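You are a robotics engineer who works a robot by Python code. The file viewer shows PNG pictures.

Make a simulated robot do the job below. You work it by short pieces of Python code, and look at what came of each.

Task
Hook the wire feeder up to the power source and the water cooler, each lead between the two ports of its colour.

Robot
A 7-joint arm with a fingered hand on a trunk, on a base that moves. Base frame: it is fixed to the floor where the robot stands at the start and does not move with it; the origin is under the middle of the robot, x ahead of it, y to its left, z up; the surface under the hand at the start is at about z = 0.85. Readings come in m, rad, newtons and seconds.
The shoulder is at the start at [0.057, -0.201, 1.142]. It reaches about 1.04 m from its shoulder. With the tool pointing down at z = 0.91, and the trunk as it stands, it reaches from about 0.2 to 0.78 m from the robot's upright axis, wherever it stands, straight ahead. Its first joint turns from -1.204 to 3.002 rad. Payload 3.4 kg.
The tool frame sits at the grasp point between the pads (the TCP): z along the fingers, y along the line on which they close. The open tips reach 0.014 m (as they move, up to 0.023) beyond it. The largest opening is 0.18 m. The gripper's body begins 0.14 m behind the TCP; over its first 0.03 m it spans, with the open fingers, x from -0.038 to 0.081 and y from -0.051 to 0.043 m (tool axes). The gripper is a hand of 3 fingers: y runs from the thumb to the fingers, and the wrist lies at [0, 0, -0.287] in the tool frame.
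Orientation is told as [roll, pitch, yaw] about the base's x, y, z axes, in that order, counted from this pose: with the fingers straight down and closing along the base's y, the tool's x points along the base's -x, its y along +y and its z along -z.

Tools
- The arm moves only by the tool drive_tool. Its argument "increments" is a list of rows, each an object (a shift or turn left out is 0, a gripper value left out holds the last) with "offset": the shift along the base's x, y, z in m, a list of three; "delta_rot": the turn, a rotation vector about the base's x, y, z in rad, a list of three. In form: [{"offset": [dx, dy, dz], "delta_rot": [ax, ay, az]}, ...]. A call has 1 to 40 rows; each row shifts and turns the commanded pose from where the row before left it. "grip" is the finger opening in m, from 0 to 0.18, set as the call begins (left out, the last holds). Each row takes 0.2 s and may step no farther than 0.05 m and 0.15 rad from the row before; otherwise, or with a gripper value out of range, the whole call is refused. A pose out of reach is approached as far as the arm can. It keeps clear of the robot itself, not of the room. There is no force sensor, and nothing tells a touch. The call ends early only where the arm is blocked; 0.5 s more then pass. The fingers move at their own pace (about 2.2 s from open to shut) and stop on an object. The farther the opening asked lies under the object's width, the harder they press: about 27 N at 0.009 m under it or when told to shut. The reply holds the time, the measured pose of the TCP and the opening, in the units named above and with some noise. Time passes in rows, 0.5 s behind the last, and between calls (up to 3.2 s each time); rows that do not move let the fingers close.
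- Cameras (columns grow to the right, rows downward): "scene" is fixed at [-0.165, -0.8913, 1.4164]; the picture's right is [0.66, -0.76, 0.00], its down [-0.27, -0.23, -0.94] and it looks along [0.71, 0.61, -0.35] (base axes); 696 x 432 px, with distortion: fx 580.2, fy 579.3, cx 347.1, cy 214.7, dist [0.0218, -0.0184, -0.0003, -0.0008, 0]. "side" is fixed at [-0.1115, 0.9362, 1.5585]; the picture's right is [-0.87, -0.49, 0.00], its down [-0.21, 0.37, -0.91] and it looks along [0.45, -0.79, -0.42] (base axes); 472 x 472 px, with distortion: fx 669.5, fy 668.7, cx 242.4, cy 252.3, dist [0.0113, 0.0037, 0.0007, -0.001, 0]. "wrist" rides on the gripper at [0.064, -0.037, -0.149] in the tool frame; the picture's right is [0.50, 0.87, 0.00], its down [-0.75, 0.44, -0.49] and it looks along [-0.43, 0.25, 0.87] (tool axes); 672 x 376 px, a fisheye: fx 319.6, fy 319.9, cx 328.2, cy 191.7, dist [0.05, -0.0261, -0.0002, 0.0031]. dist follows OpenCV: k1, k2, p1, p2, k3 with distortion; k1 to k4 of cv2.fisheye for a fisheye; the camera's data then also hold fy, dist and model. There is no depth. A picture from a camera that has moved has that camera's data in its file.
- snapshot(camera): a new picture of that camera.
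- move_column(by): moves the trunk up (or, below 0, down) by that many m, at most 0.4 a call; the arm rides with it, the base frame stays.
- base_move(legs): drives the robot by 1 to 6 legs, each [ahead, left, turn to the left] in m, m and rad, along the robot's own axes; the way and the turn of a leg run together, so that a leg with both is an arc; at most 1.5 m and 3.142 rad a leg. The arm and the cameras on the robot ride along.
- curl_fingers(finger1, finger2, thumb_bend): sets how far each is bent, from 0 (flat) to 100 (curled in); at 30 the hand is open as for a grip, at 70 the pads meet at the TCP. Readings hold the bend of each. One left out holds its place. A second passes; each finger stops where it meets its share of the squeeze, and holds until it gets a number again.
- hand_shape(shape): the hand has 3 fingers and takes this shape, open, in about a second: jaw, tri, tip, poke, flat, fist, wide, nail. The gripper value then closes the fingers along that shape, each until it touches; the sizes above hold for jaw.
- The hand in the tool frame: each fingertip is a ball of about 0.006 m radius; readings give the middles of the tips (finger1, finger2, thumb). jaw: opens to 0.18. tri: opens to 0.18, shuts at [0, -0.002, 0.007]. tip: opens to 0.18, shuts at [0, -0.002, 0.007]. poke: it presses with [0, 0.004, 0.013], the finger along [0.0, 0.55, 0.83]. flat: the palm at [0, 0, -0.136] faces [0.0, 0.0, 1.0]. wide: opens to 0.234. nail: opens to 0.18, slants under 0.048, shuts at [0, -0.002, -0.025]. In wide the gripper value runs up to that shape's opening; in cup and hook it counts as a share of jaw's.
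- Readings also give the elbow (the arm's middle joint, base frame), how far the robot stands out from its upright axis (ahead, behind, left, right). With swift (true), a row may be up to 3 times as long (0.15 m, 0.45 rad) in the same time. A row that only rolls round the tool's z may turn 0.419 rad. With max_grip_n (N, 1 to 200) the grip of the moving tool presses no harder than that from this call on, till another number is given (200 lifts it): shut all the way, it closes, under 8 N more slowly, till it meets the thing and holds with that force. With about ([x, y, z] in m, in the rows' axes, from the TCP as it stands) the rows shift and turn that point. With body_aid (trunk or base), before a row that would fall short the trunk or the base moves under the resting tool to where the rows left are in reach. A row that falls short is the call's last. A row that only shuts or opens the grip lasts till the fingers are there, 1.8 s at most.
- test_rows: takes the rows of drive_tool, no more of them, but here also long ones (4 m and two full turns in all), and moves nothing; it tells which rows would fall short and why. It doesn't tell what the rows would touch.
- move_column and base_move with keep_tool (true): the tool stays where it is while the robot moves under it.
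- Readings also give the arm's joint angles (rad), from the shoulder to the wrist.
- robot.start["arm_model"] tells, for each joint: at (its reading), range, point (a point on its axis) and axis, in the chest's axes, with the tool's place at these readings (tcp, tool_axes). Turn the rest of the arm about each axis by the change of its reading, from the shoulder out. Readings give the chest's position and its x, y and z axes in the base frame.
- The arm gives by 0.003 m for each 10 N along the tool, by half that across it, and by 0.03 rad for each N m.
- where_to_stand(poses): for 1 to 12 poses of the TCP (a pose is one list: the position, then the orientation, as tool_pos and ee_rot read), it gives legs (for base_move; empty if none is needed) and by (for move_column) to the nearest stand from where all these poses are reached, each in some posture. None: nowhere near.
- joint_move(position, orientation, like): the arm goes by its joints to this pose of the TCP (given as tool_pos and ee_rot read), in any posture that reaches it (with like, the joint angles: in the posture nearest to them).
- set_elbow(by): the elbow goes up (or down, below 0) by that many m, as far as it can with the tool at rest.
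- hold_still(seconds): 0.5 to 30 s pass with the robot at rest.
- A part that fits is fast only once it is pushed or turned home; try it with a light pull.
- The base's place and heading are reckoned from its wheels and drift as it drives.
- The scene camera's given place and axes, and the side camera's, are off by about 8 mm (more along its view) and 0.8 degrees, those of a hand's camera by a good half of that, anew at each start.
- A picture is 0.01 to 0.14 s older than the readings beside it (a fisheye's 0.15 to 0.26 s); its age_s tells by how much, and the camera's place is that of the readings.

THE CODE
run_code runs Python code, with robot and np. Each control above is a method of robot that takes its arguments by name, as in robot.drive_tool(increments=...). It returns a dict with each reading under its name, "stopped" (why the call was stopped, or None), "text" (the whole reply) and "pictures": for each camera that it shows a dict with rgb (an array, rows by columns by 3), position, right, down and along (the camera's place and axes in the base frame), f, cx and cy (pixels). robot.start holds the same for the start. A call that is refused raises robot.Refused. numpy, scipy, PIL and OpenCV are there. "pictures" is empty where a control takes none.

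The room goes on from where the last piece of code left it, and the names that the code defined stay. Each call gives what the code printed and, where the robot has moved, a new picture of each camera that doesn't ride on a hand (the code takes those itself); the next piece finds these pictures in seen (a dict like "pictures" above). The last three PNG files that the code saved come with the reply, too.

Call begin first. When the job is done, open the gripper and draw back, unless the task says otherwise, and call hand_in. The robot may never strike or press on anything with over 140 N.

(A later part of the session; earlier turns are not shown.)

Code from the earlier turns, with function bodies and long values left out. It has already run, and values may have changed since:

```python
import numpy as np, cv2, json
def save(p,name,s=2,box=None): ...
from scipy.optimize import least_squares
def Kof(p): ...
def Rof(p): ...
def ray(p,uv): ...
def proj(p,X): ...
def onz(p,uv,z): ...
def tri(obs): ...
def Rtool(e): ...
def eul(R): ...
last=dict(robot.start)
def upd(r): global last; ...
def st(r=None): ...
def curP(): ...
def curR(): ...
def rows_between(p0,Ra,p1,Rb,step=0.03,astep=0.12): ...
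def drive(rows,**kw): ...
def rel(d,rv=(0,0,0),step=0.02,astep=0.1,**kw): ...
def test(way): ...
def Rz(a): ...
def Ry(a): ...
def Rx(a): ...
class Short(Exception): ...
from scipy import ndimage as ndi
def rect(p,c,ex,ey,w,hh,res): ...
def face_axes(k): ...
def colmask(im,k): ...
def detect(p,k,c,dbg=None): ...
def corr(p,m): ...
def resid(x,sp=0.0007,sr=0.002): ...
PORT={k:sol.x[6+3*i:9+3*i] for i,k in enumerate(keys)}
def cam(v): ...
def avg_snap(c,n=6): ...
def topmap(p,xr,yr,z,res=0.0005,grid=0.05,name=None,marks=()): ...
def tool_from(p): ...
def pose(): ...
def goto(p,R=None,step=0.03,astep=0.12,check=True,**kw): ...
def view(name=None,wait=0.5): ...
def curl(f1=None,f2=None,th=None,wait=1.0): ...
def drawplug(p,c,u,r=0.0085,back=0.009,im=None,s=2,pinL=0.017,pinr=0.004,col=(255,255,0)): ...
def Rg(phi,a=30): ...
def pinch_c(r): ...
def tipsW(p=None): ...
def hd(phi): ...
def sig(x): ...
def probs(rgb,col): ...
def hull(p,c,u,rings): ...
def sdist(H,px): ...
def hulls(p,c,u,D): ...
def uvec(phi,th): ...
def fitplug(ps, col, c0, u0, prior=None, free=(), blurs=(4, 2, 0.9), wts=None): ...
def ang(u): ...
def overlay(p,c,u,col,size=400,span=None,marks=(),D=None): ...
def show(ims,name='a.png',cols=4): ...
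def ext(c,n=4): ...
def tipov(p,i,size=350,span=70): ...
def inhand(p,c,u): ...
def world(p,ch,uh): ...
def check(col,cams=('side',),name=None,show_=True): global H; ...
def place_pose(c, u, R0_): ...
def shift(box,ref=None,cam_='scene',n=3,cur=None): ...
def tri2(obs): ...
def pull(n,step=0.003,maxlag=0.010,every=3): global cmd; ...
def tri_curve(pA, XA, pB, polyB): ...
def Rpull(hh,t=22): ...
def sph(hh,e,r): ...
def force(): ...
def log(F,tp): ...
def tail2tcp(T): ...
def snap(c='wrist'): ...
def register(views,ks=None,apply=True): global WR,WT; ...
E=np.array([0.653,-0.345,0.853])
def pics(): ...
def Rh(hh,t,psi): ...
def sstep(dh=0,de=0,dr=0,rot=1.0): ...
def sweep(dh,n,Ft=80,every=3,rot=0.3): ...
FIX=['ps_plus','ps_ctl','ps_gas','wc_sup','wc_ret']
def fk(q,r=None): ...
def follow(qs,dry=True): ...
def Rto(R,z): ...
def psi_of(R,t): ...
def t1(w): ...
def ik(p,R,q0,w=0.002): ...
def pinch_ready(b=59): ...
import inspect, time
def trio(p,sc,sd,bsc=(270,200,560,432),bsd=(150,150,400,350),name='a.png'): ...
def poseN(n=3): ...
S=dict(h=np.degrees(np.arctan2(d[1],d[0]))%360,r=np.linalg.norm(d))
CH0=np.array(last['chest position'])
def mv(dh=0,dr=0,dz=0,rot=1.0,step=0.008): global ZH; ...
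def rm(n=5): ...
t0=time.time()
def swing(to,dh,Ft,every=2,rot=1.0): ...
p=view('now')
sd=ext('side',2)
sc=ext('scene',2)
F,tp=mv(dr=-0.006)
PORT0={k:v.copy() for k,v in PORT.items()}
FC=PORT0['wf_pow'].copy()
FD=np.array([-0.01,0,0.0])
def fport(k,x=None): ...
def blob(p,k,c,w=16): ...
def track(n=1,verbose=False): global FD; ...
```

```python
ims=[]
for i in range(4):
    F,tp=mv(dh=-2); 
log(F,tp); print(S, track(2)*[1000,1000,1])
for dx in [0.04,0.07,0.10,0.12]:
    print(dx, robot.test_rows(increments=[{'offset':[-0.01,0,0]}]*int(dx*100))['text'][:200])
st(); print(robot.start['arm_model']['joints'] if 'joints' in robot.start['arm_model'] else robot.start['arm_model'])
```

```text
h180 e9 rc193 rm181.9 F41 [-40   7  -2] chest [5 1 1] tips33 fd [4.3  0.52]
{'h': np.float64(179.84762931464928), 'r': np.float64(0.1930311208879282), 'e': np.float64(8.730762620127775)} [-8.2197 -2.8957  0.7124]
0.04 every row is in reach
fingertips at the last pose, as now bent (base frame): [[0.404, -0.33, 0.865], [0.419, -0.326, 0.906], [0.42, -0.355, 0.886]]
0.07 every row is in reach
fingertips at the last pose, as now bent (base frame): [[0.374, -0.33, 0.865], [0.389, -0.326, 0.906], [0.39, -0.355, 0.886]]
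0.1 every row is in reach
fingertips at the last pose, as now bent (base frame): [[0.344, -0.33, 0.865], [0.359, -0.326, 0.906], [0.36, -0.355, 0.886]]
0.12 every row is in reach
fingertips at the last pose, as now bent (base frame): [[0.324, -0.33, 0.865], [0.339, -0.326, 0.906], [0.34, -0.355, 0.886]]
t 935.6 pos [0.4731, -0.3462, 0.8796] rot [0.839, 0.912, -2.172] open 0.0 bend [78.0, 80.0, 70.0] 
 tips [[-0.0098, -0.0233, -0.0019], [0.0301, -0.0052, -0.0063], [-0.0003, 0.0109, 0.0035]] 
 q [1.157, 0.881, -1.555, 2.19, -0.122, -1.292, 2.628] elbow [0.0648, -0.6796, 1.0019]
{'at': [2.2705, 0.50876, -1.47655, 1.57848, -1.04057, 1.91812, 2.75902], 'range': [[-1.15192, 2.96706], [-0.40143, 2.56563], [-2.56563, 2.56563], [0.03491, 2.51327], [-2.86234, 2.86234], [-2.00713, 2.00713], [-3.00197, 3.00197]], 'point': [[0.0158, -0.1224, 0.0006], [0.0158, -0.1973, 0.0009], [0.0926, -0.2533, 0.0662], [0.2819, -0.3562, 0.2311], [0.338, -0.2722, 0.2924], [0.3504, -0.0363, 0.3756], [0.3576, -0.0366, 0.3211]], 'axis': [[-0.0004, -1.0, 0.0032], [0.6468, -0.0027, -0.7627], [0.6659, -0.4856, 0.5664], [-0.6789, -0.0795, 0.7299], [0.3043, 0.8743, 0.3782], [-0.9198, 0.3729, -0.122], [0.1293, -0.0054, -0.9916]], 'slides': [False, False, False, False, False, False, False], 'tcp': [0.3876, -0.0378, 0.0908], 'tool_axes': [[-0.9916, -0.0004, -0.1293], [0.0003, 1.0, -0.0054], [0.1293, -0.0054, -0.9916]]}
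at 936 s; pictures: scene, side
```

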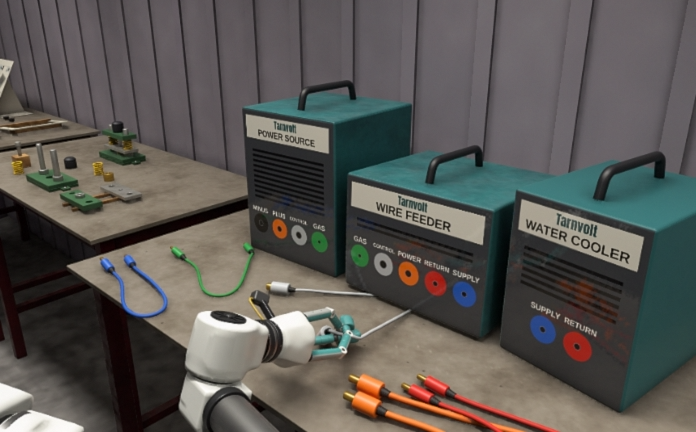

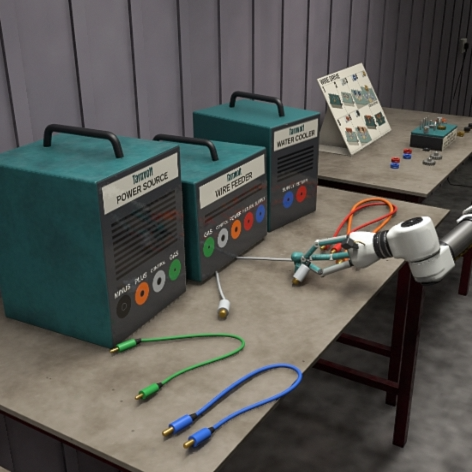

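```python
def drag(n,dr=0.004,Fmax=85,dh=0):
    for i in range(n):
        F,tp=mv(dh=dh,dr=dr); f=track(1)
        print('rc%.0f rm%.1f F%.0f'%(S['r']*1000,np.linalg.norm(tp-E)*1000,np.linalg.norm(F)),F.round().astype(int),'chest',((np.array(last['chest position'])-CH0)*1000).round().astype(int),'feeder',(f*[1000,1000,1]).round(1))
        if np.linalg.norm(F)>Fmax: print('force cap'); mv(dr=-0.005); return False
        if abs(f[2])>4 or abs(f[1])>0.015: print('yaw'); return False
    return True
drag(9)
p=view('now'); sd=ext('side',2); sc=ext('scene',2); trio(p,sc,sd); st()
```

```text
rc197 rm182.3 F55 [-55   7  -7] chest [ 5  0 -1] feeder [-8.2 -2.9  0.7]
rc201 rm184.2 F62 [-62   4  -7] chest [ 7  0 -2] feeder [-10.   -3.1   0.7]
rc205 rm188.3 F63 [-62   6  -9] chest [ 7  0 -2] feeder [-12.7  -3.3   0.8]
rc209 rm191.4 F64 [-64  -8  -4] chest [ 7  0 -2] feeder [-16.4  -3.6   0.7]
rc213 rm196.0 F62 [-62  -4  -5] chest [ 7  0 -2] feeder [-20.1  -3.7   0.7]
rc217 rm198.6 F68 [-67   2  -6] chest [ 7  0 -2] feeder [-23.1  -3.8   0.7]
rc221 rm204.0 F61 [-61   0  -1] chest [ 7  0 -2] feeder [-27.7  -4.3   0.6]
rc225 rm207.7 F67 [-65   9 -12] chest [ 7  0 -2] feeder [-31.7  -4.7   0.5]
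rc229 rm210.3 F70 [-69   6  -8] chest [ 8 -1  0] feeder [-35.2  -4.8   0.6]
t 947.1 pos [0.4425, -0.3482, 0.8799] rot [0.841, 0.914, -2.168] open 0.0 bend [78.0, 81.0, 70.0] 
 tips [[-0.01, -0.0243, -0.0017], [0.0306, -0.0065, -0.0076], [-0.0008, 0.0102, 0.0045]] 
 q [1.126, 0.915, -1.573, 2.276, -0.169, -1.342, 2.642] elbow [0.0505, -0.688, 1.0021]
at 947 s; pictures: scene, side, a.png
```

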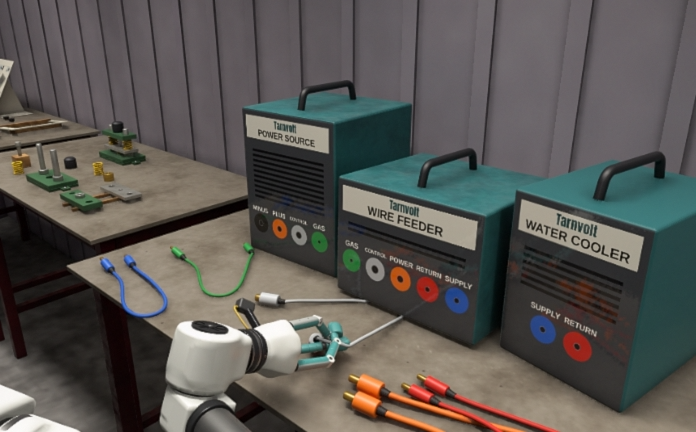

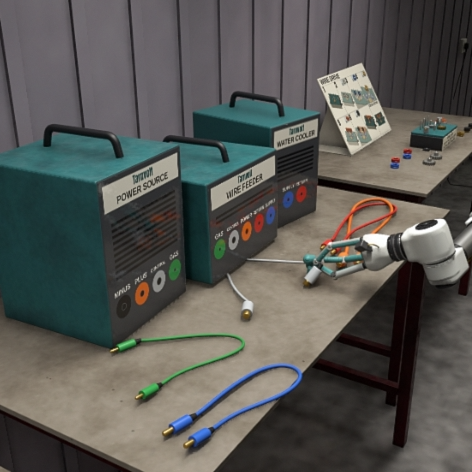

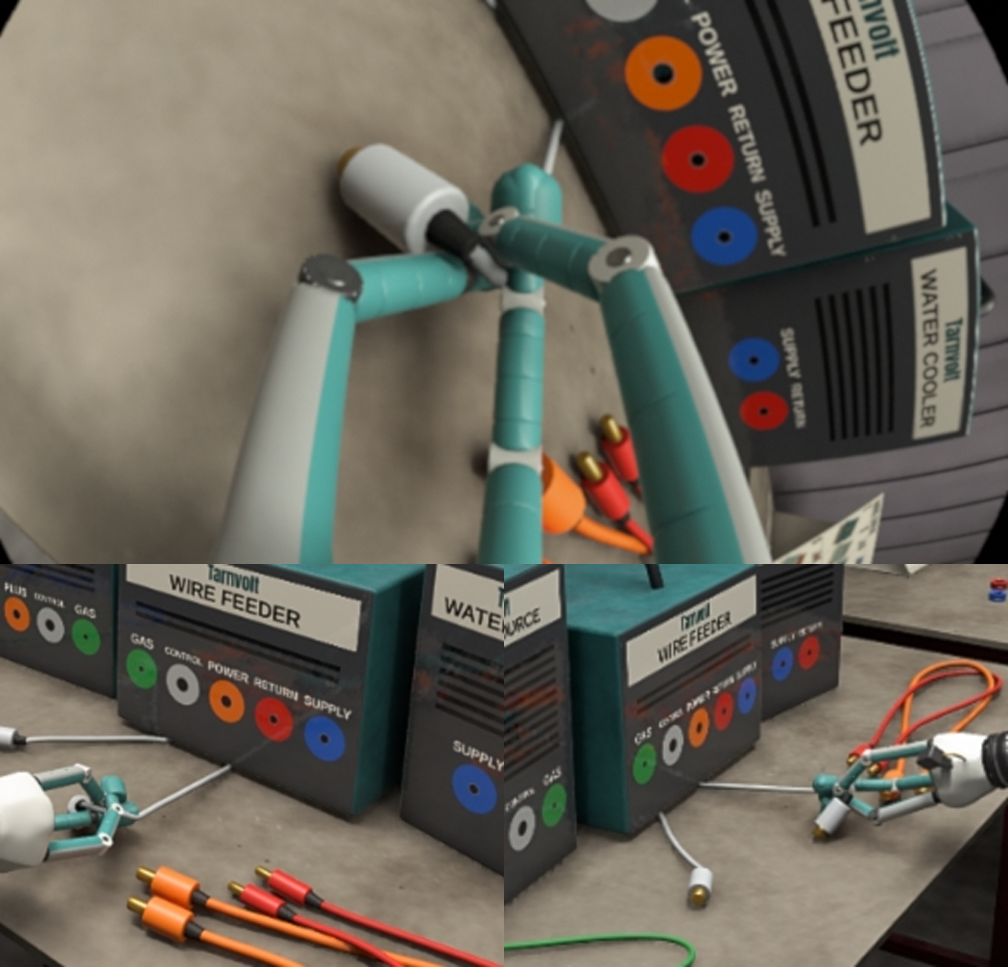

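```python
ok=drag(6,dr=0.005,dh=-0.4)
if ok: ok=drag(5,dr=0.005,dh=-0.1)
p=view('now'); sd=ext('side',2); sc=ext('scene',2); trio(p,sc,sd,bsc=(230,170,520,402)); st()
```

```text
rc234 rm216.5 F66 [-64  14  -4] chest [ 6  0 -1] feeder [-40.6  -5.1   0.5]
rc239 rm220.3 F70 [-67  19  -2] chest [ 6  0 -1] feeder [-45.4  -5.4   0.4]
rc244 rm225.7 F70 [-69   3 -12] chest [ 6  0 -1] feeder [-50.6  -5.2   0.3]
rc249 rm230.9 F69 [-67  14  -8] chest [ 6 -1 -1] feeder [-55.3  -5.    0.2]
rc254 rm236.2 F67 [-65  12  -6] chest [ 5 -1 -1] feeder [-59.8  -4.8   0.1]
rc259 rm241.3 F68 [-64  21  -5] chest [ 7 -2 -2] feeder [-64.8  -4.7   0. ]
rc264 rm246.5 F66 [-63  19  -4] chest [ 7 -2 -2] feeder [-70.7  -4.2  -0.2]
rc269 rm250.5 F69 [-68  12  -8] chest [ 7 -2 -2] feeder [-75.2  -3.6  -0.3]
rc274 rm255.7 F70 [-68  11 -11] chest [ 6 -1 -1] feeder [-80.5  -3.6  -0.6]
rc279 rm261.9 F65 [-62  18  -5] chest [ 6 -1 -1] feeder [-85.   -2.7  -0.7]
rc284 rm267.0 F62 [-61  11  -2] chest [ 6 -1 -1] feeder [-90.8  -2.7  -0.8]
t 962.6 pos [0.3865, -0.3321, 0.8784] rot [0.833, 0.915, -2.227] open 0.0 bend [78.0, 81.0, 70.0] 
 tips [[-0.0117, -0.0248, -0.0034], [0.0306, -0.0065, -0.0076], [0.0004, 0.0112, 0.0046]] 
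 q [1.019, 0.853, -1.557, 2.393, -0.258, -1.564, 2.632] elbow [0.0519, -0.6751, 0.9653]
at 963 s; pictures: scene, side, a.png
```

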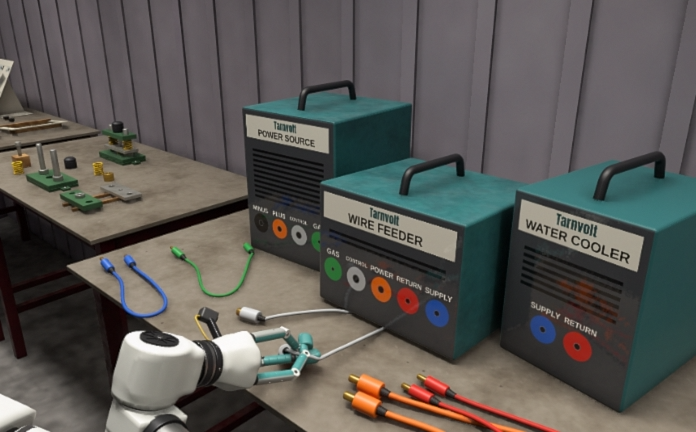

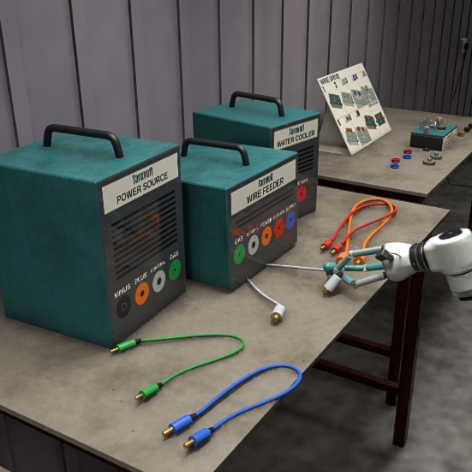

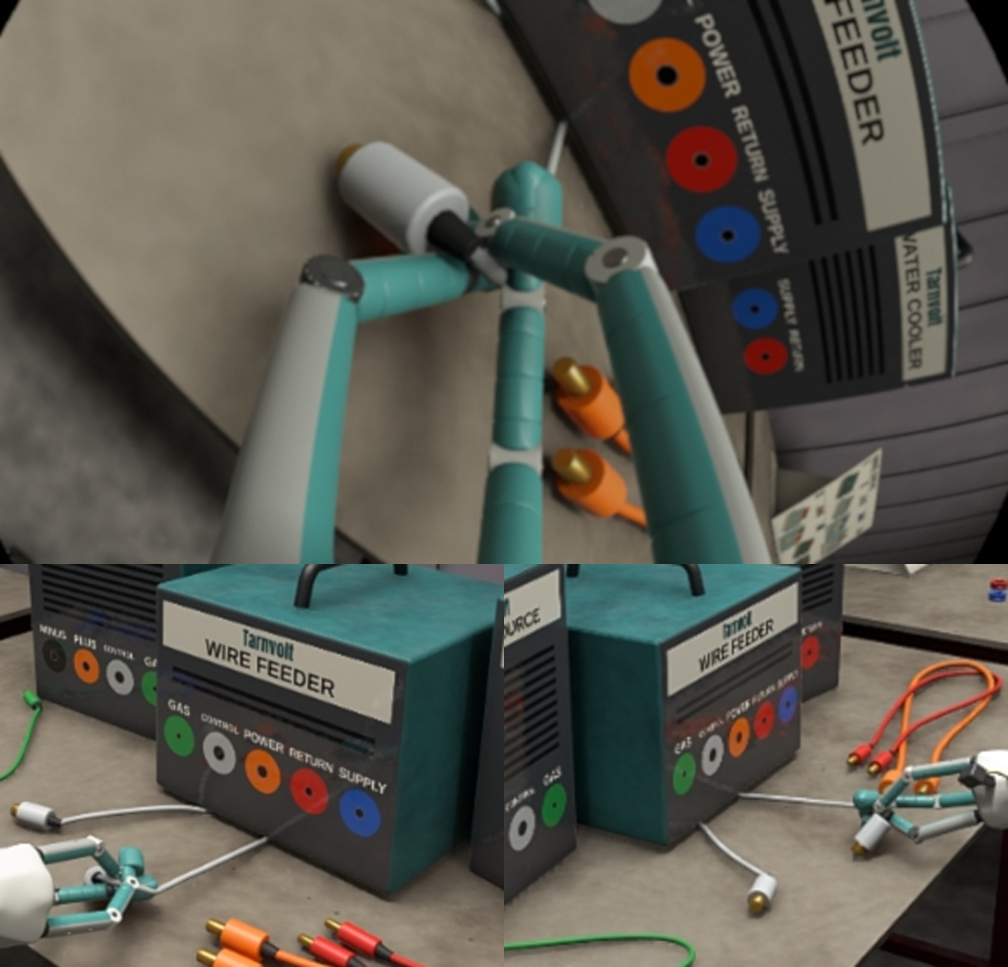

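```python
ok=drag(4,dr=0.005,dh=0.15)
for i in range(4):
    F,tp=mv(dr=-0.005); print(F.round())
print(track(3,True)*[1000,1000,1])
p=view('now'); sd=ext('side',2); sc=ext('scene',2); trio(p,sc,sd,bsc=(200,170,490,402)); st()
```

```text
rc289 rm271.9 F63 [-62   6  -4] chest [ 5  0 -1] feeder [-95.1  -2.2  -0.9]
rc294 rm276.4 F64 [-62  18   3] chest [ 6 -1 -2] feeder [-99.3  -2.1  -1. ]
rc299 rm281.7 F62 [-62   6   1] chest [ 7 -1 -2] feeder [-101.8   -0.    -0.9]
rc304 rm287.5 F59 [-57  12   8] chest [ 6 -1 -1] feeder [-107.4   -0.    -0.9]
[-40.   5.   9.]
[-22.  -6.   5.]
[-11.   7.  17.]
[ 3. -0.  9.]
6 [-0.1  0.8  0.   0.7  0.1  0.6 -0.   0.4 -1.5  0.7 -1.9  0.6]
[-107.926    -0.0939   -0.8878]
t 970.2 pos [0.3705, -0.3333, 0.8808] rot [0.831, 0.911, -2.227] open 0.0 bend [79.0, 81.0, 70.0] 
 tips [[-0.0127, -0.0254, -0.0053], [0.0324, -0.007, -0.0085], [0.0001, 0.013, 0.0024]] 
 q [0.969, 0.852, -1.525, 2.416, -0.276, -1.581, 2.602] elbow [0.0417, -0.6749, 0.9546]
at 970 s; pictures: scene, side, a.png
```

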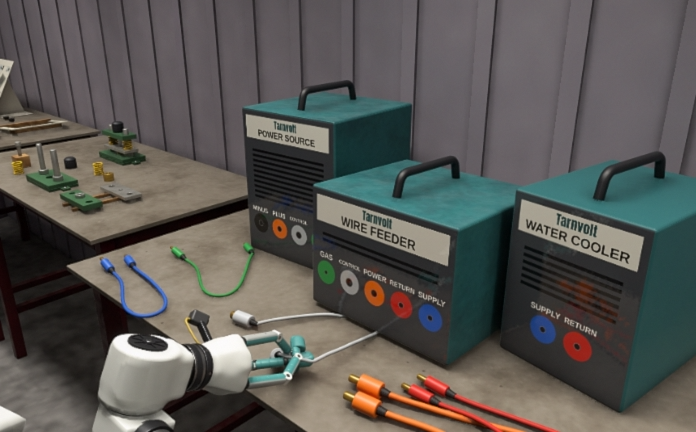

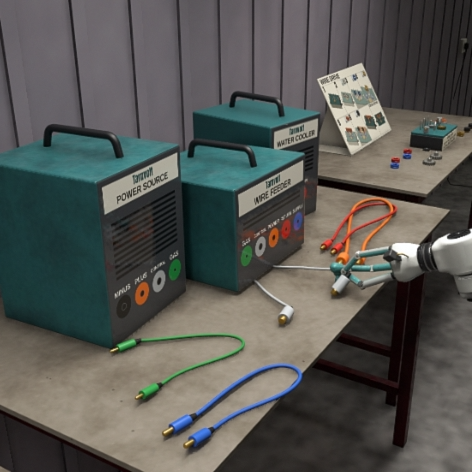

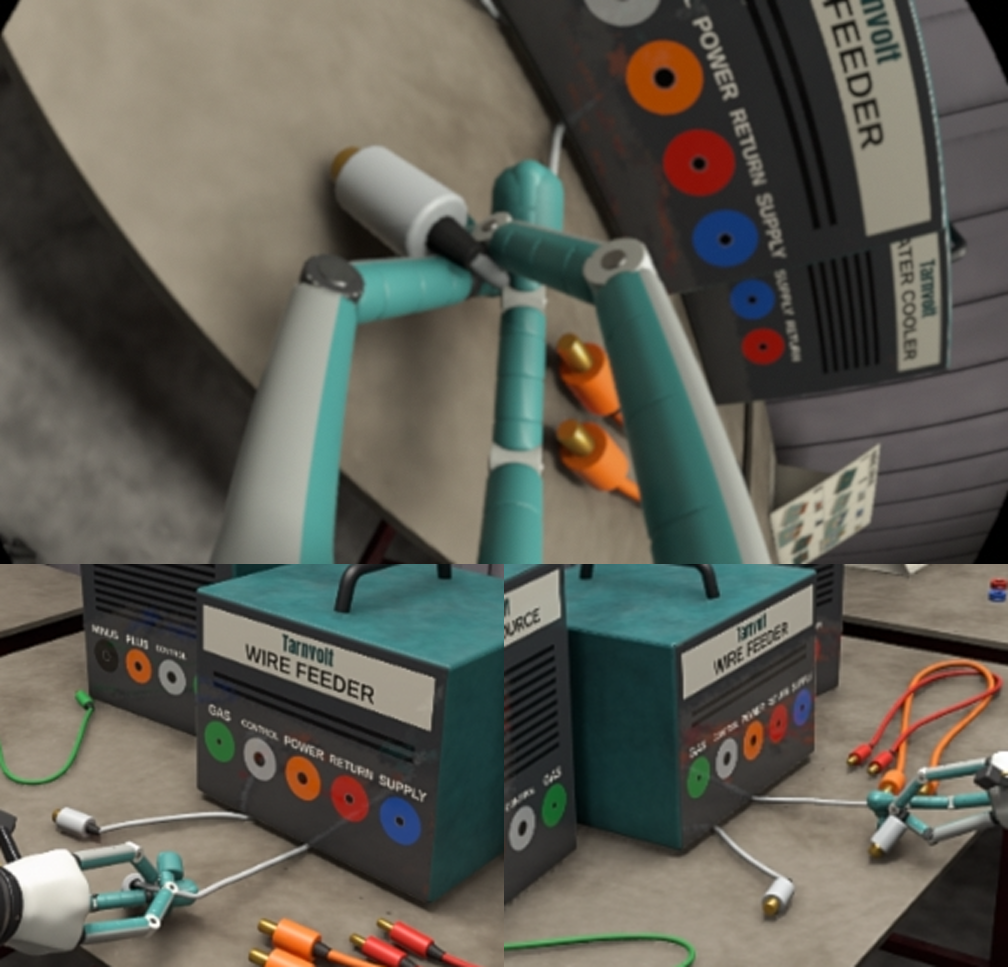

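```python
goto([0.39,-0.325,0.895],Rh(178,42,-150),step=0.008,astep=0.06)
ims=[]
for g in [0.012,0.025,0.04,0.06]:
    drive([{}]*3,grip=g); p=view(); ims.append(p['rgb'][20:320,160:500]); print(g,last['opening'],last['bend'],last['fingertips'])
sd=ext('side',2); sc=ext('scene',2); trio(p,sc,sd,bsc=(200,170,490,402)); show(ims,'b.png',4)
```

```text
goto err [-0.0092  0.0004  0.0009] 0.008 None
0.012 0.0052 [70.0, 69.0, 68.0] [[0.0053, 0.0026, 0.0069], [-0.0077, 0.0043, 0.0072], [-0.0002, -0.0087, 0.0074]]
0.025 0.0242 [64.0, 65.0, 65.0] [[0.0166, 0.0102, 0.0083], [-0.0165, 0.009, 0.007], [-0.0001, -0.0191, 0.0071]]
0.04 0.0406 [61.0, 61.0, 61.0] [[0.0224, 0.0133, 0.0071], [-0.023, 0.0128, 0.0085], [0.0004, -0.0263, 0.0072]]
0.06 0.0601 [57.0, 57.0, 57.0] [[0.0327, 0.0183, 0.0059], [-0.0324, 0.0191, 0.0081], [0.0, -0.0367, 0.0074]]
at 981 s; pictures: scene, side, a.png, b.png
```

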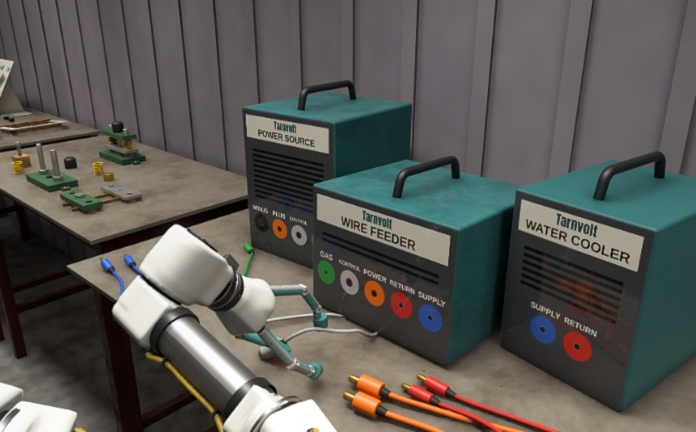

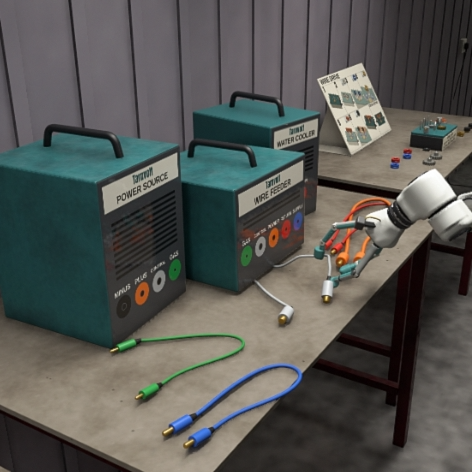

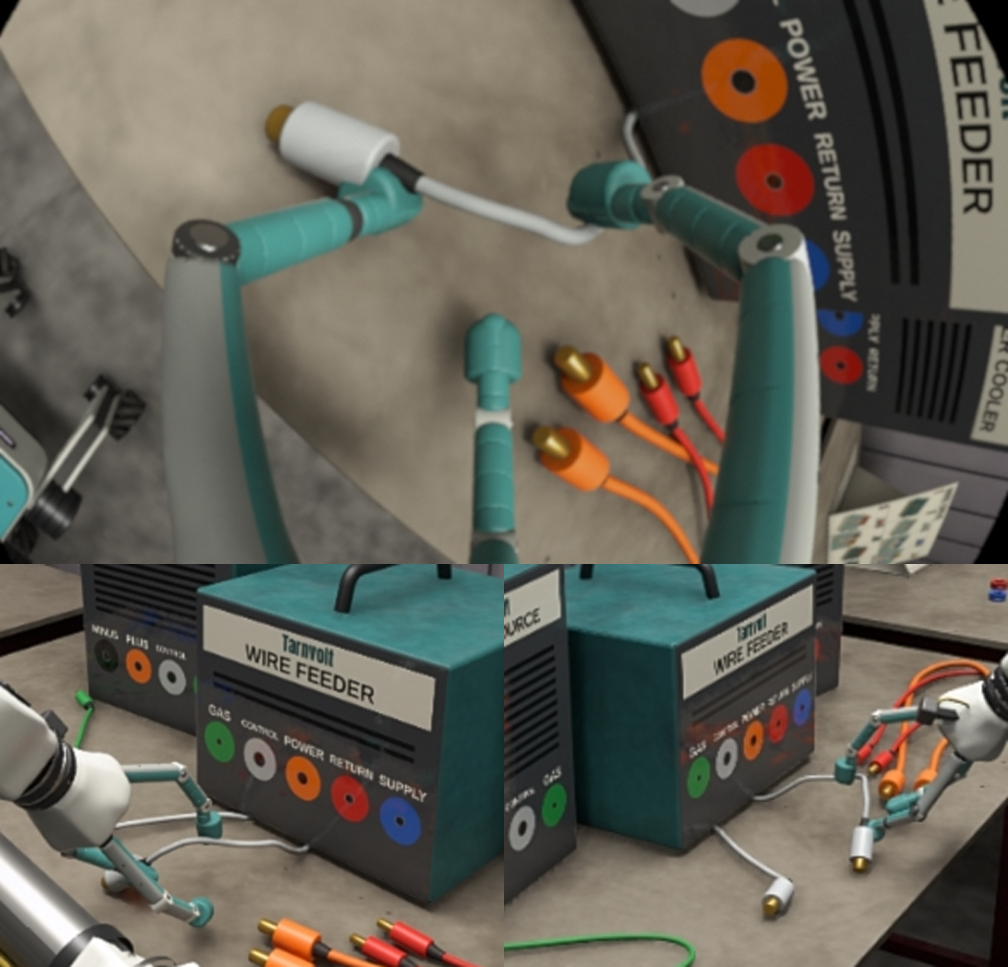

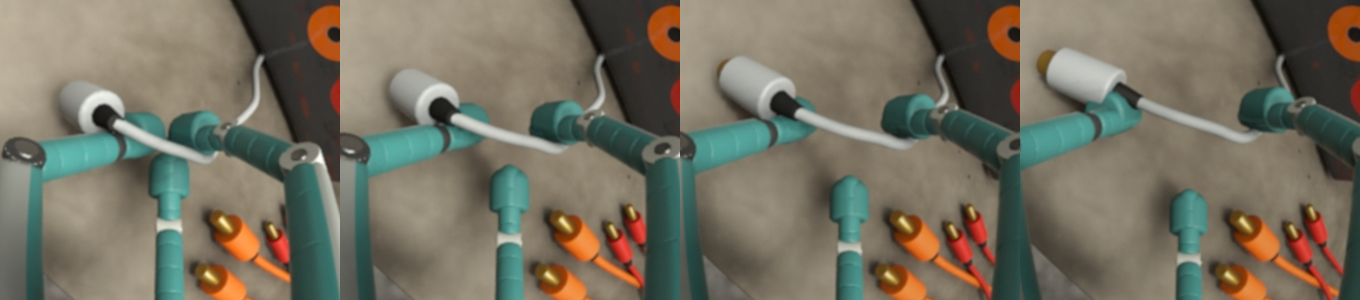

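```python
rel([-0.025,-0.005,0.0],step=0.005)
p1=view()
rel([0,0,0.05],step=0.01)
p=view('now'); sd=ext('side',2); sc=ext('scene',2); trio(p,sc,sd,bsc=(200,170,490,402)); st()
```

```text
t 985.5 pos [0.3574, -0.3309, 0.9459] rot [0.428, 0.62, -2.525] open 0.0604 bend [57.0, 57.0, 57.0] 
 tips [[0.0307, 0.0191, 0.0075], [-0.0324, 0.0191, 0.0081], [0.0002, -0.0355, 0.0069]] 
 q [1.251, 0.763, -1.19, 2.501, 0.649, -1.871, 2.505] elbow [0.1066, -0.6496, 1.0174]
at 986 s; pictures: scene, side, a.png
```

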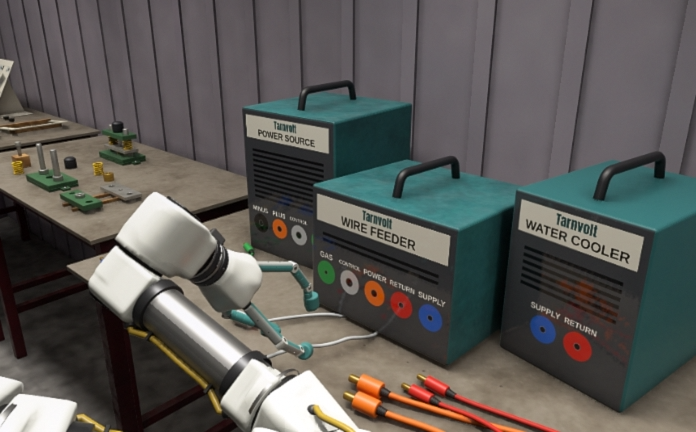

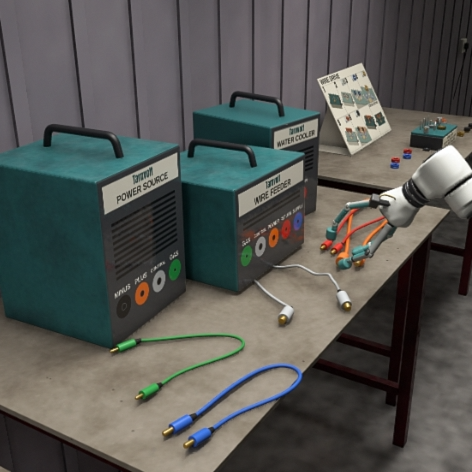

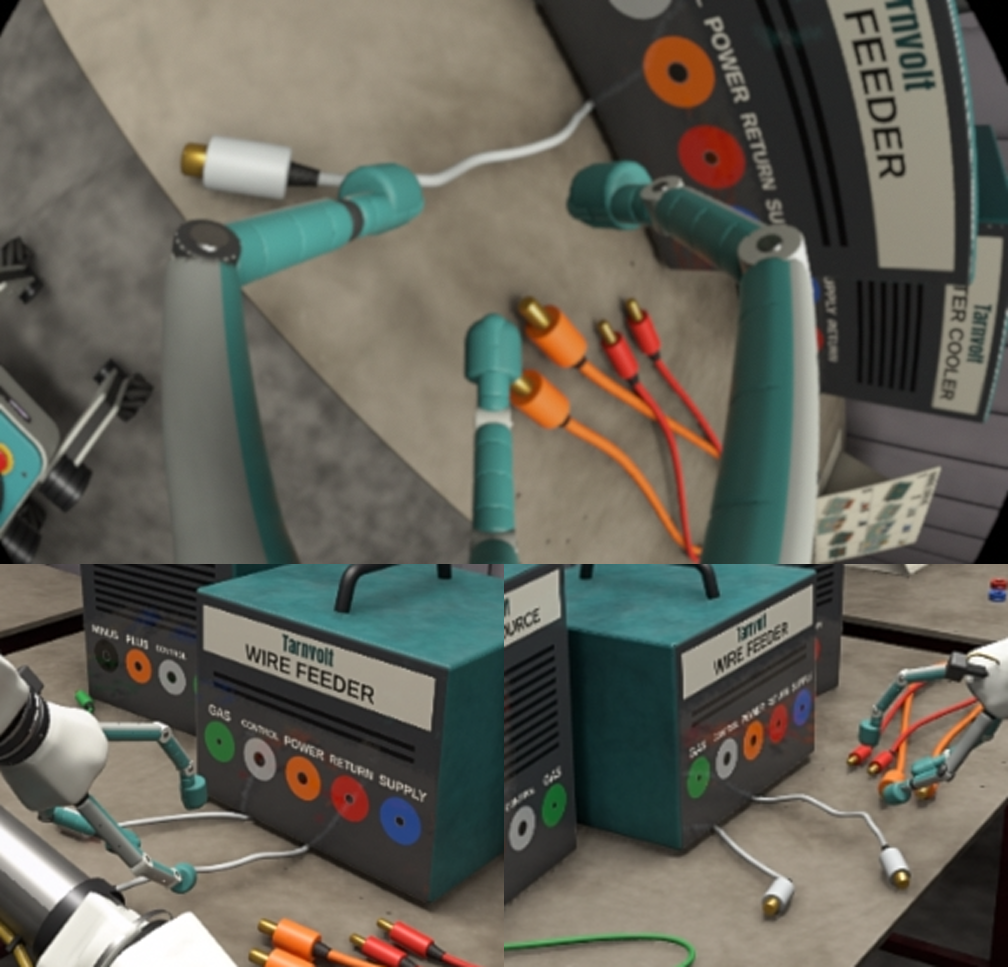

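```python
import linecache
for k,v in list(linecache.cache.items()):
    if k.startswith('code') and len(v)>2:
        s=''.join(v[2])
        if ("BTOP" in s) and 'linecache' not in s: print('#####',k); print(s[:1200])
way=[([0.42,-0.335,1.02],Rh(180,50,-120)),([0.46,-0.335,1.06],Rh(180,65,-60)),([0.48,-0.335,1.07],Rh(180,80,0))]
print(t1(way))
```

```text
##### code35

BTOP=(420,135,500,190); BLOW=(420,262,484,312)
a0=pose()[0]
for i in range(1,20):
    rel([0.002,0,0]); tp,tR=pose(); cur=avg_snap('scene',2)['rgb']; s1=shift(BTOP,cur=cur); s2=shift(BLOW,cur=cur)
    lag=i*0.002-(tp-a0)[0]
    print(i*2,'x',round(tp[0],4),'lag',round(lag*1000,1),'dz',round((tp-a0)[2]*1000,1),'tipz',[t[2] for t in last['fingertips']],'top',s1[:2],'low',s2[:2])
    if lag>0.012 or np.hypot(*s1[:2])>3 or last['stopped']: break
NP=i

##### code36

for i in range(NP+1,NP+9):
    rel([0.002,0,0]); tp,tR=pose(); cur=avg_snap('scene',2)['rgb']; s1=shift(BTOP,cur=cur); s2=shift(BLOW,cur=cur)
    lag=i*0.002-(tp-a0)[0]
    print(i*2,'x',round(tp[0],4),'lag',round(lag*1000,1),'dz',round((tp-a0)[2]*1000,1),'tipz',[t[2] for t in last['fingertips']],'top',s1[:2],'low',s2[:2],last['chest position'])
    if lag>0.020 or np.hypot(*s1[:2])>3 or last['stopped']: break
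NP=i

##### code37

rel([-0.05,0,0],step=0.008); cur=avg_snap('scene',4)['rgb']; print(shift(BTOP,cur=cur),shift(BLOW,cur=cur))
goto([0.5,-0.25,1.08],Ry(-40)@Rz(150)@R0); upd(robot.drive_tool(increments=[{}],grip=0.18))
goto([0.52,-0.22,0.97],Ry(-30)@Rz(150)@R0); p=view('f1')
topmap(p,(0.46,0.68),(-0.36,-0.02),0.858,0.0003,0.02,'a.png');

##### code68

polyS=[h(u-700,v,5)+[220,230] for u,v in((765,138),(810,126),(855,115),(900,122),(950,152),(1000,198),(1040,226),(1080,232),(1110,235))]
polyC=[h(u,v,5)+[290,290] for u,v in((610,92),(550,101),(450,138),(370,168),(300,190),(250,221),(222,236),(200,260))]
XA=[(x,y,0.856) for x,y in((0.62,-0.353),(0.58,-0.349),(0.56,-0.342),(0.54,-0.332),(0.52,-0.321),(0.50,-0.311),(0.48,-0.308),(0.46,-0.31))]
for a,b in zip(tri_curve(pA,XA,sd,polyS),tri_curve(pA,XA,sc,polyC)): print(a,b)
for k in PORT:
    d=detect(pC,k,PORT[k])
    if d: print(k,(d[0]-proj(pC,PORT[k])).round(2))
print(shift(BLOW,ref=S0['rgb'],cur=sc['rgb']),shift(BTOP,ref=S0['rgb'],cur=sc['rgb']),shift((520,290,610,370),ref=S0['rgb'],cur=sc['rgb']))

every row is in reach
at 986 s; pictures: scene, side
```

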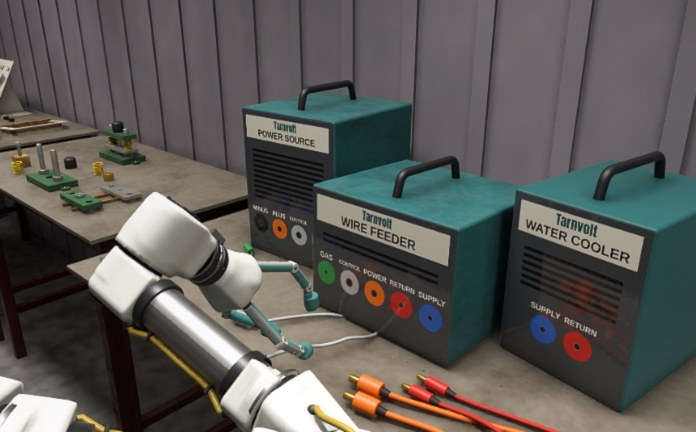

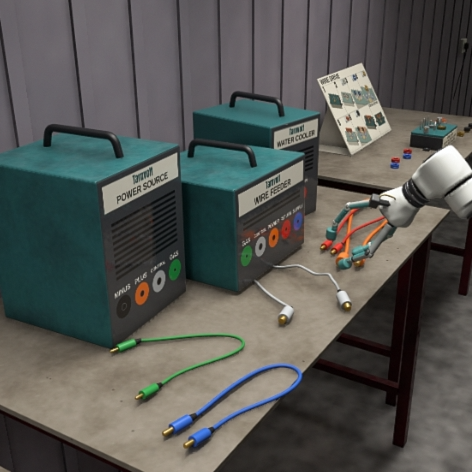

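```python
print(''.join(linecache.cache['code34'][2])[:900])
way=[([0.40,-0.335,1.02],Rh(180,50,-120)),([0.45,-0.335,1.06],Rh(180,68,-60)),([0.47,-0.335,1.07],Rh(180,88,0))]
print(t1(way))
for w in way: goto(*w,step=0.02,astep=0.12)
ims=[]
for shp in ['fist','flat']:
    upd(robot.hand_shape(shape=shp)); upd(robot.hold_still(seconds=1.5)); sd=ext('side',2); ims.append(cv2.resize(sd['rgb'][100:230,270:440],None,fx=3,fy=3,interpolation=cv2.INTER_CUBIC)); st()
upd(robot.hand_shape(shape='jaw')); drive([{}]*2,grip=0.03); upd(robot.hold_still(seconds=1)); sd=ext('side',2); ims.append(cv2.resize(sd['rgb'][100:230,270:440],None,fx=3,fy=3,interpolation=cv2.INTER_CUBIC)); st()
show(ims,'a.png',3)
```

```text
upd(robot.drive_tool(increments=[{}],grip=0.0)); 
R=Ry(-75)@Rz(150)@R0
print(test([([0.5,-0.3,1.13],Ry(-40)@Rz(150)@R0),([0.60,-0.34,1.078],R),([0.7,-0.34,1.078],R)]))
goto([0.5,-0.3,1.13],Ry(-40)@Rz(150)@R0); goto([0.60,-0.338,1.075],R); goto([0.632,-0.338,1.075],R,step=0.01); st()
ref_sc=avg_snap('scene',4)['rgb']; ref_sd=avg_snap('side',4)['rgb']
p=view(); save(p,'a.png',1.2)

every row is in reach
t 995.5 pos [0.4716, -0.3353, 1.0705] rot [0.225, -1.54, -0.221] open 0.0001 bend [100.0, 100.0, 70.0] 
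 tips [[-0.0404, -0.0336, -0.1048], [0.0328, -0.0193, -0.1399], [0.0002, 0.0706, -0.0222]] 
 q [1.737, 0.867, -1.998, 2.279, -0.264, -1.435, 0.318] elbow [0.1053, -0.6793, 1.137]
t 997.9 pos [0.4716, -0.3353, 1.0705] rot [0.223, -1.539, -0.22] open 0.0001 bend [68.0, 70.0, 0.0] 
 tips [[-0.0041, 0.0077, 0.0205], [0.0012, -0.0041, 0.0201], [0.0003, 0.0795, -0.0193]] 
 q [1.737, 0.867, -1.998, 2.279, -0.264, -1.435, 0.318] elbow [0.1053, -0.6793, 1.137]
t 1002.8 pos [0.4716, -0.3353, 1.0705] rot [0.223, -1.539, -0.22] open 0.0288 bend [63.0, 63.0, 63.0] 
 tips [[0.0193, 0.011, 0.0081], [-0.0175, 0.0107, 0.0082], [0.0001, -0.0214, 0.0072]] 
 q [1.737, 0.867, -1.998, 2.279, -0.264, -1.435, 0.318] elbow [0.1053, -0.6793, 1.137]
at 1003 s; pictures: scene, side, a.png
```

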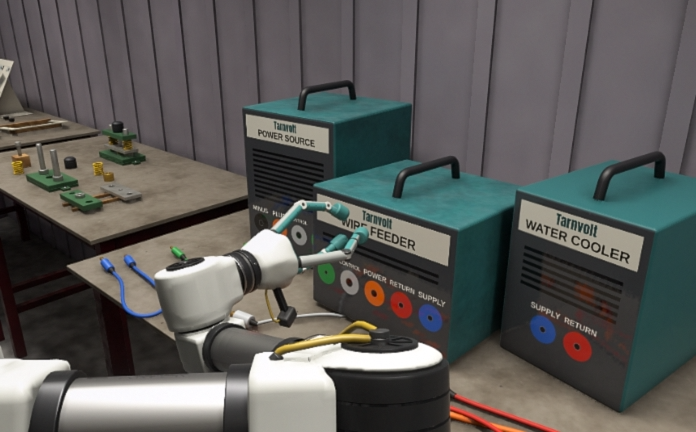

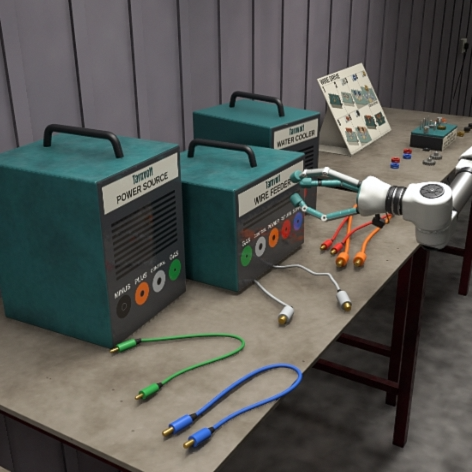

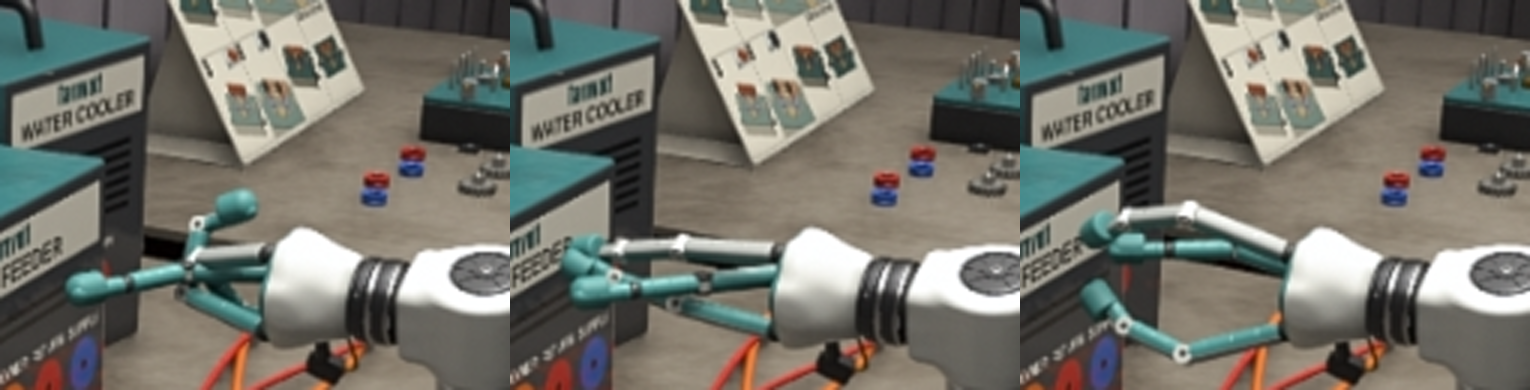

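```python
drive([{}]*3,grip=0.0)
R=Rh(179,88,0)
print(t1([([0.525,-0.337,1.068],R),([0.60,-0.337,1.078],R),([0.67,-0.337,1.078],R)]))
goto([0.525,-0.337,1.068],R,step=0.012); goto([0.525,-0.337,1.068],R,step=0.012)
FD4=np.r_[FD,0.0]
RE=np.array([0.935,-0.34,0.8495])
def fport4(k,x):
    P=Ry(x[3])@(PORT0[k]-RE)+RE
    return Rz(x[2])@(P-FC)+FC+[x[0],x[1],0]
def track4(n=1,verbose=False):
    global FD4,cs
    cs=[ext('scene',n),ext('side',n)]
    for it in range(2):
        O=[(p,k,blob(p,k,fport4(k,FD4))) for p in cs for k in['wf_gas','wf_pow','wf_ret','wf_sup']]; O=[o for o in O if o[2] is not None]
        if len(O)<3: print('track: few',len(O)); return FD4
        x0=FD4.copy()
        so=least_squares(lambda x:np.r_[np.concatenate([proj(p,fport4(k,x))-uv for p,k,uv in O]),(x[1]-x0[1])/0.01],FD4,x_scale=[0.001,0.001,0.3,0.2],loss='soft_l1',f_scale=0.5); FD4=so.x
    if verbose: print(len(O),so.fun.round(1))
    return FD4
print(track4(3,True)*[1000,1000,1,1])
Pc=poseN(4)[0]; CH0=np.array(last['chest position']); ref_sd=avg_snap('side',4)['rgb']
BP1=(275,300,298,328); BP2=(334,286,356,314)
def cmv(d,rv=(0,0,0)):
    global Pc
    rows=[{'offset':list(map(float,d)),'delta_rot':list(map(float,rv))}]
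    t=robot.test_rows(increments=rows)['text']
    if not t.startswith('every'): raise Short(t)
    r=drive(rows); Pc=Pc+d
    if r['stopped']: raise Short(r['text'])
    tp,tR=poseN(2); return tR@(np.array([6667,6667,3333])*(tR.T@(Pc-tp))),tp
def plog(F,tp):
    f=track4(1); cur=cs[1]['rgb']
    print('tp',(tp*1000).round(1),'F',F.round().astype(int),'ch',((np.array(last['chest position'])-CH0)*1000).round().astype(int),'tipz',(np.array(last['fingertips'])[:,2]*1000).round().astype(int),'fd',(f*[1000,1000,1,1]).round(1),'plugs',shift(BP1,ref_sd,cur=cur)[:2],shift(BP2,ref_sd,cur=cur)[:2])
    return f
for i in range(14):
    F,tp=cmv(np.array([0.003,0,0])+(np.array([0,0,0.0012]) if i and F[0]>12 else 0)); f=plog(F,tp)
    if np.linalg.norm(F)>70 or f[0]>-0.103 or f[3]>1.2: break
p=view('now'); sd=ext('side',2); sc=ext('scene',2); trio(p,sc,sd,bsc=(200,170,490,402))
```

```text
every row is in reach
6 [-0.2 -0.  -0.2 -0.   0.1  0.2 -0.1  0.5 -0.2 -0.6 -0.4 -0.5 -0. ]
[-111.4973   -1.9944   -1.1376    0.6021]
tp [ 528.3 -336.1 1069. ] F [0 4 0] ch [0 0 0] tipz [6 7 6] fd [-111.4   -2.    -1.2    0.6] plugs [-0.    0.01] [-0.02 -0.03]
tp [ 528.6 -335.6 1069.5] F [ 9  0 -3] ch [-1  0  0] tipz [6 7 6] fd [-111.3   -2.    -1.2    0.6] plugs [-0.   -0.01] [-0.02 -0.01]
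tp [ 528.8 -335.3 1069.8] F [18 -2 -5] ch [-3  1  2] tipz [7 8 6] fd [-111.4   -1.6   -0.9    0.5] plugs [-0.03 -0.  ] [-0.01 -0.01]
tp [ 529.7 -334.5 1070. ] F [25 -7  2] ch [-5  0  5] tipz [7 7 6] fd [-111.1   -1.9   -0.9    0.7] plugs [-0.01 -0.01] [-0.01 -0.02]
tp [ 531.1 -333.9 1069.7] F [ 31 -11  12] ch [-6  1  4] tipz [7 7 6] fd [-111.3   -2.    -1.     0.7] plugs [0.05 0.04] [ 0.18 -0.06]
tp [ 530.3 -333.9 1070.7] F [ 43 -10  14] ch [-5 -1  3] tipz [6 6 6] fd [-111.3   -1.9   -1.     0.8] plugs [0.04 0.05] [ 0.19 -0.07]
tp [ 531.5 -332.5 1070.6] F [ 49 -20  23] ch [-6 -2  3] tipz [7 6 5] fd [-111.2   -1.8   -0.9    0.8] plugs [0.05 0.03] [ 0.19 -0.05]
tp [ 531.7 -332.3 1070.9] F [ 59 -21  30] ch [-7 -2  3] tipz [6 6 5] fd [-111.3   -1.8   -0.9    0.8] plugs [0.05 0.03] [ 0.18 -0.05]
tp [ 532.  -333.6 1071.8] F [ 68 -12  32] ch [-8 -1  4] tipz [6 6 5] fd [-111.4   -2.    -1.     0.9] plugs [0.09 0.07] [ 0.69 -0.12]
at 1013 s; pictures: scene, side, a.png
```

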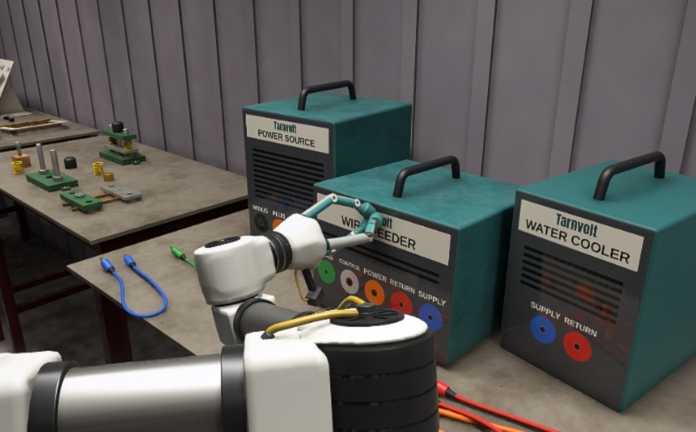

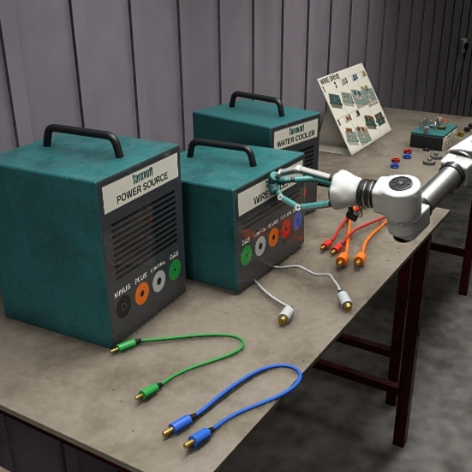

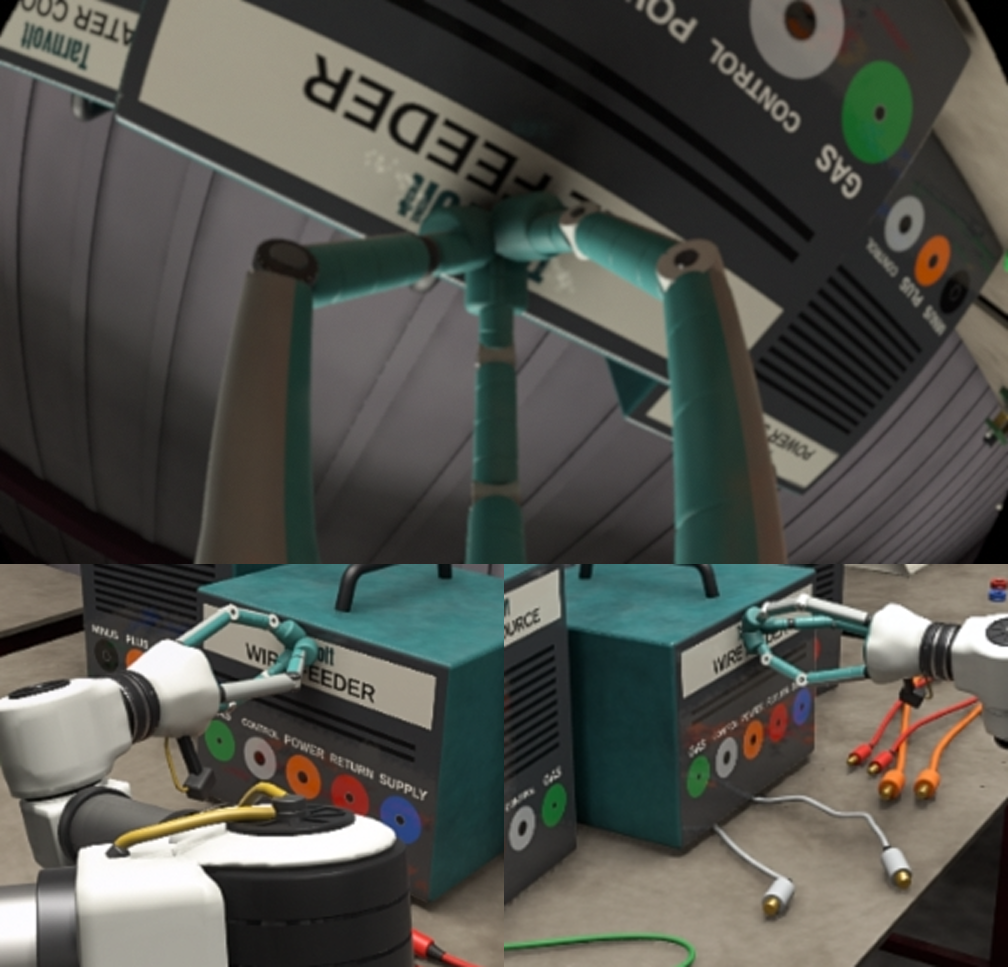

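```python
for i in range(10):
    F,tp=cmv(np.array([0.002,0.0003,0.0008])); f=plog(F,tp)
    if np.linalg.norm(F)>96 or f[0]>-0.104 or f[3]>1.8: break
p=view('now'); sd=ext('side',2); sc=ext('scene',2); trio(p,sc,sd,bsc=(200,170,490,402))
```

```text
tp [ 532.1 -333.6 1071.4] F [ 75 -10  41] ch [-8 -2  4] tipz [6 5 5] fd [-111.4   -2.    -1.     0.9] plugs [0.07 0.07] [ 0.66 -0.08]
tp [ 532.1 -333.7 1071.6] F [81 -7 45] ch [-10  -1   3] tipz [6 5 5] fd [-111.4   -2.    -1.     0.9] plugs [0.05 0.09] [ 0.66 -0.07]
tp [ 532.3 -333.5 1071.7] F [88 -7 50] ch [-9 -3  3] tipz [6 5 5] fd [-111.4   -2.    -1.1    0.9] plugs [0.06 0.09] [ 0.67 -0.06]
at 1015 s; pictures: scene, side, a.png
```

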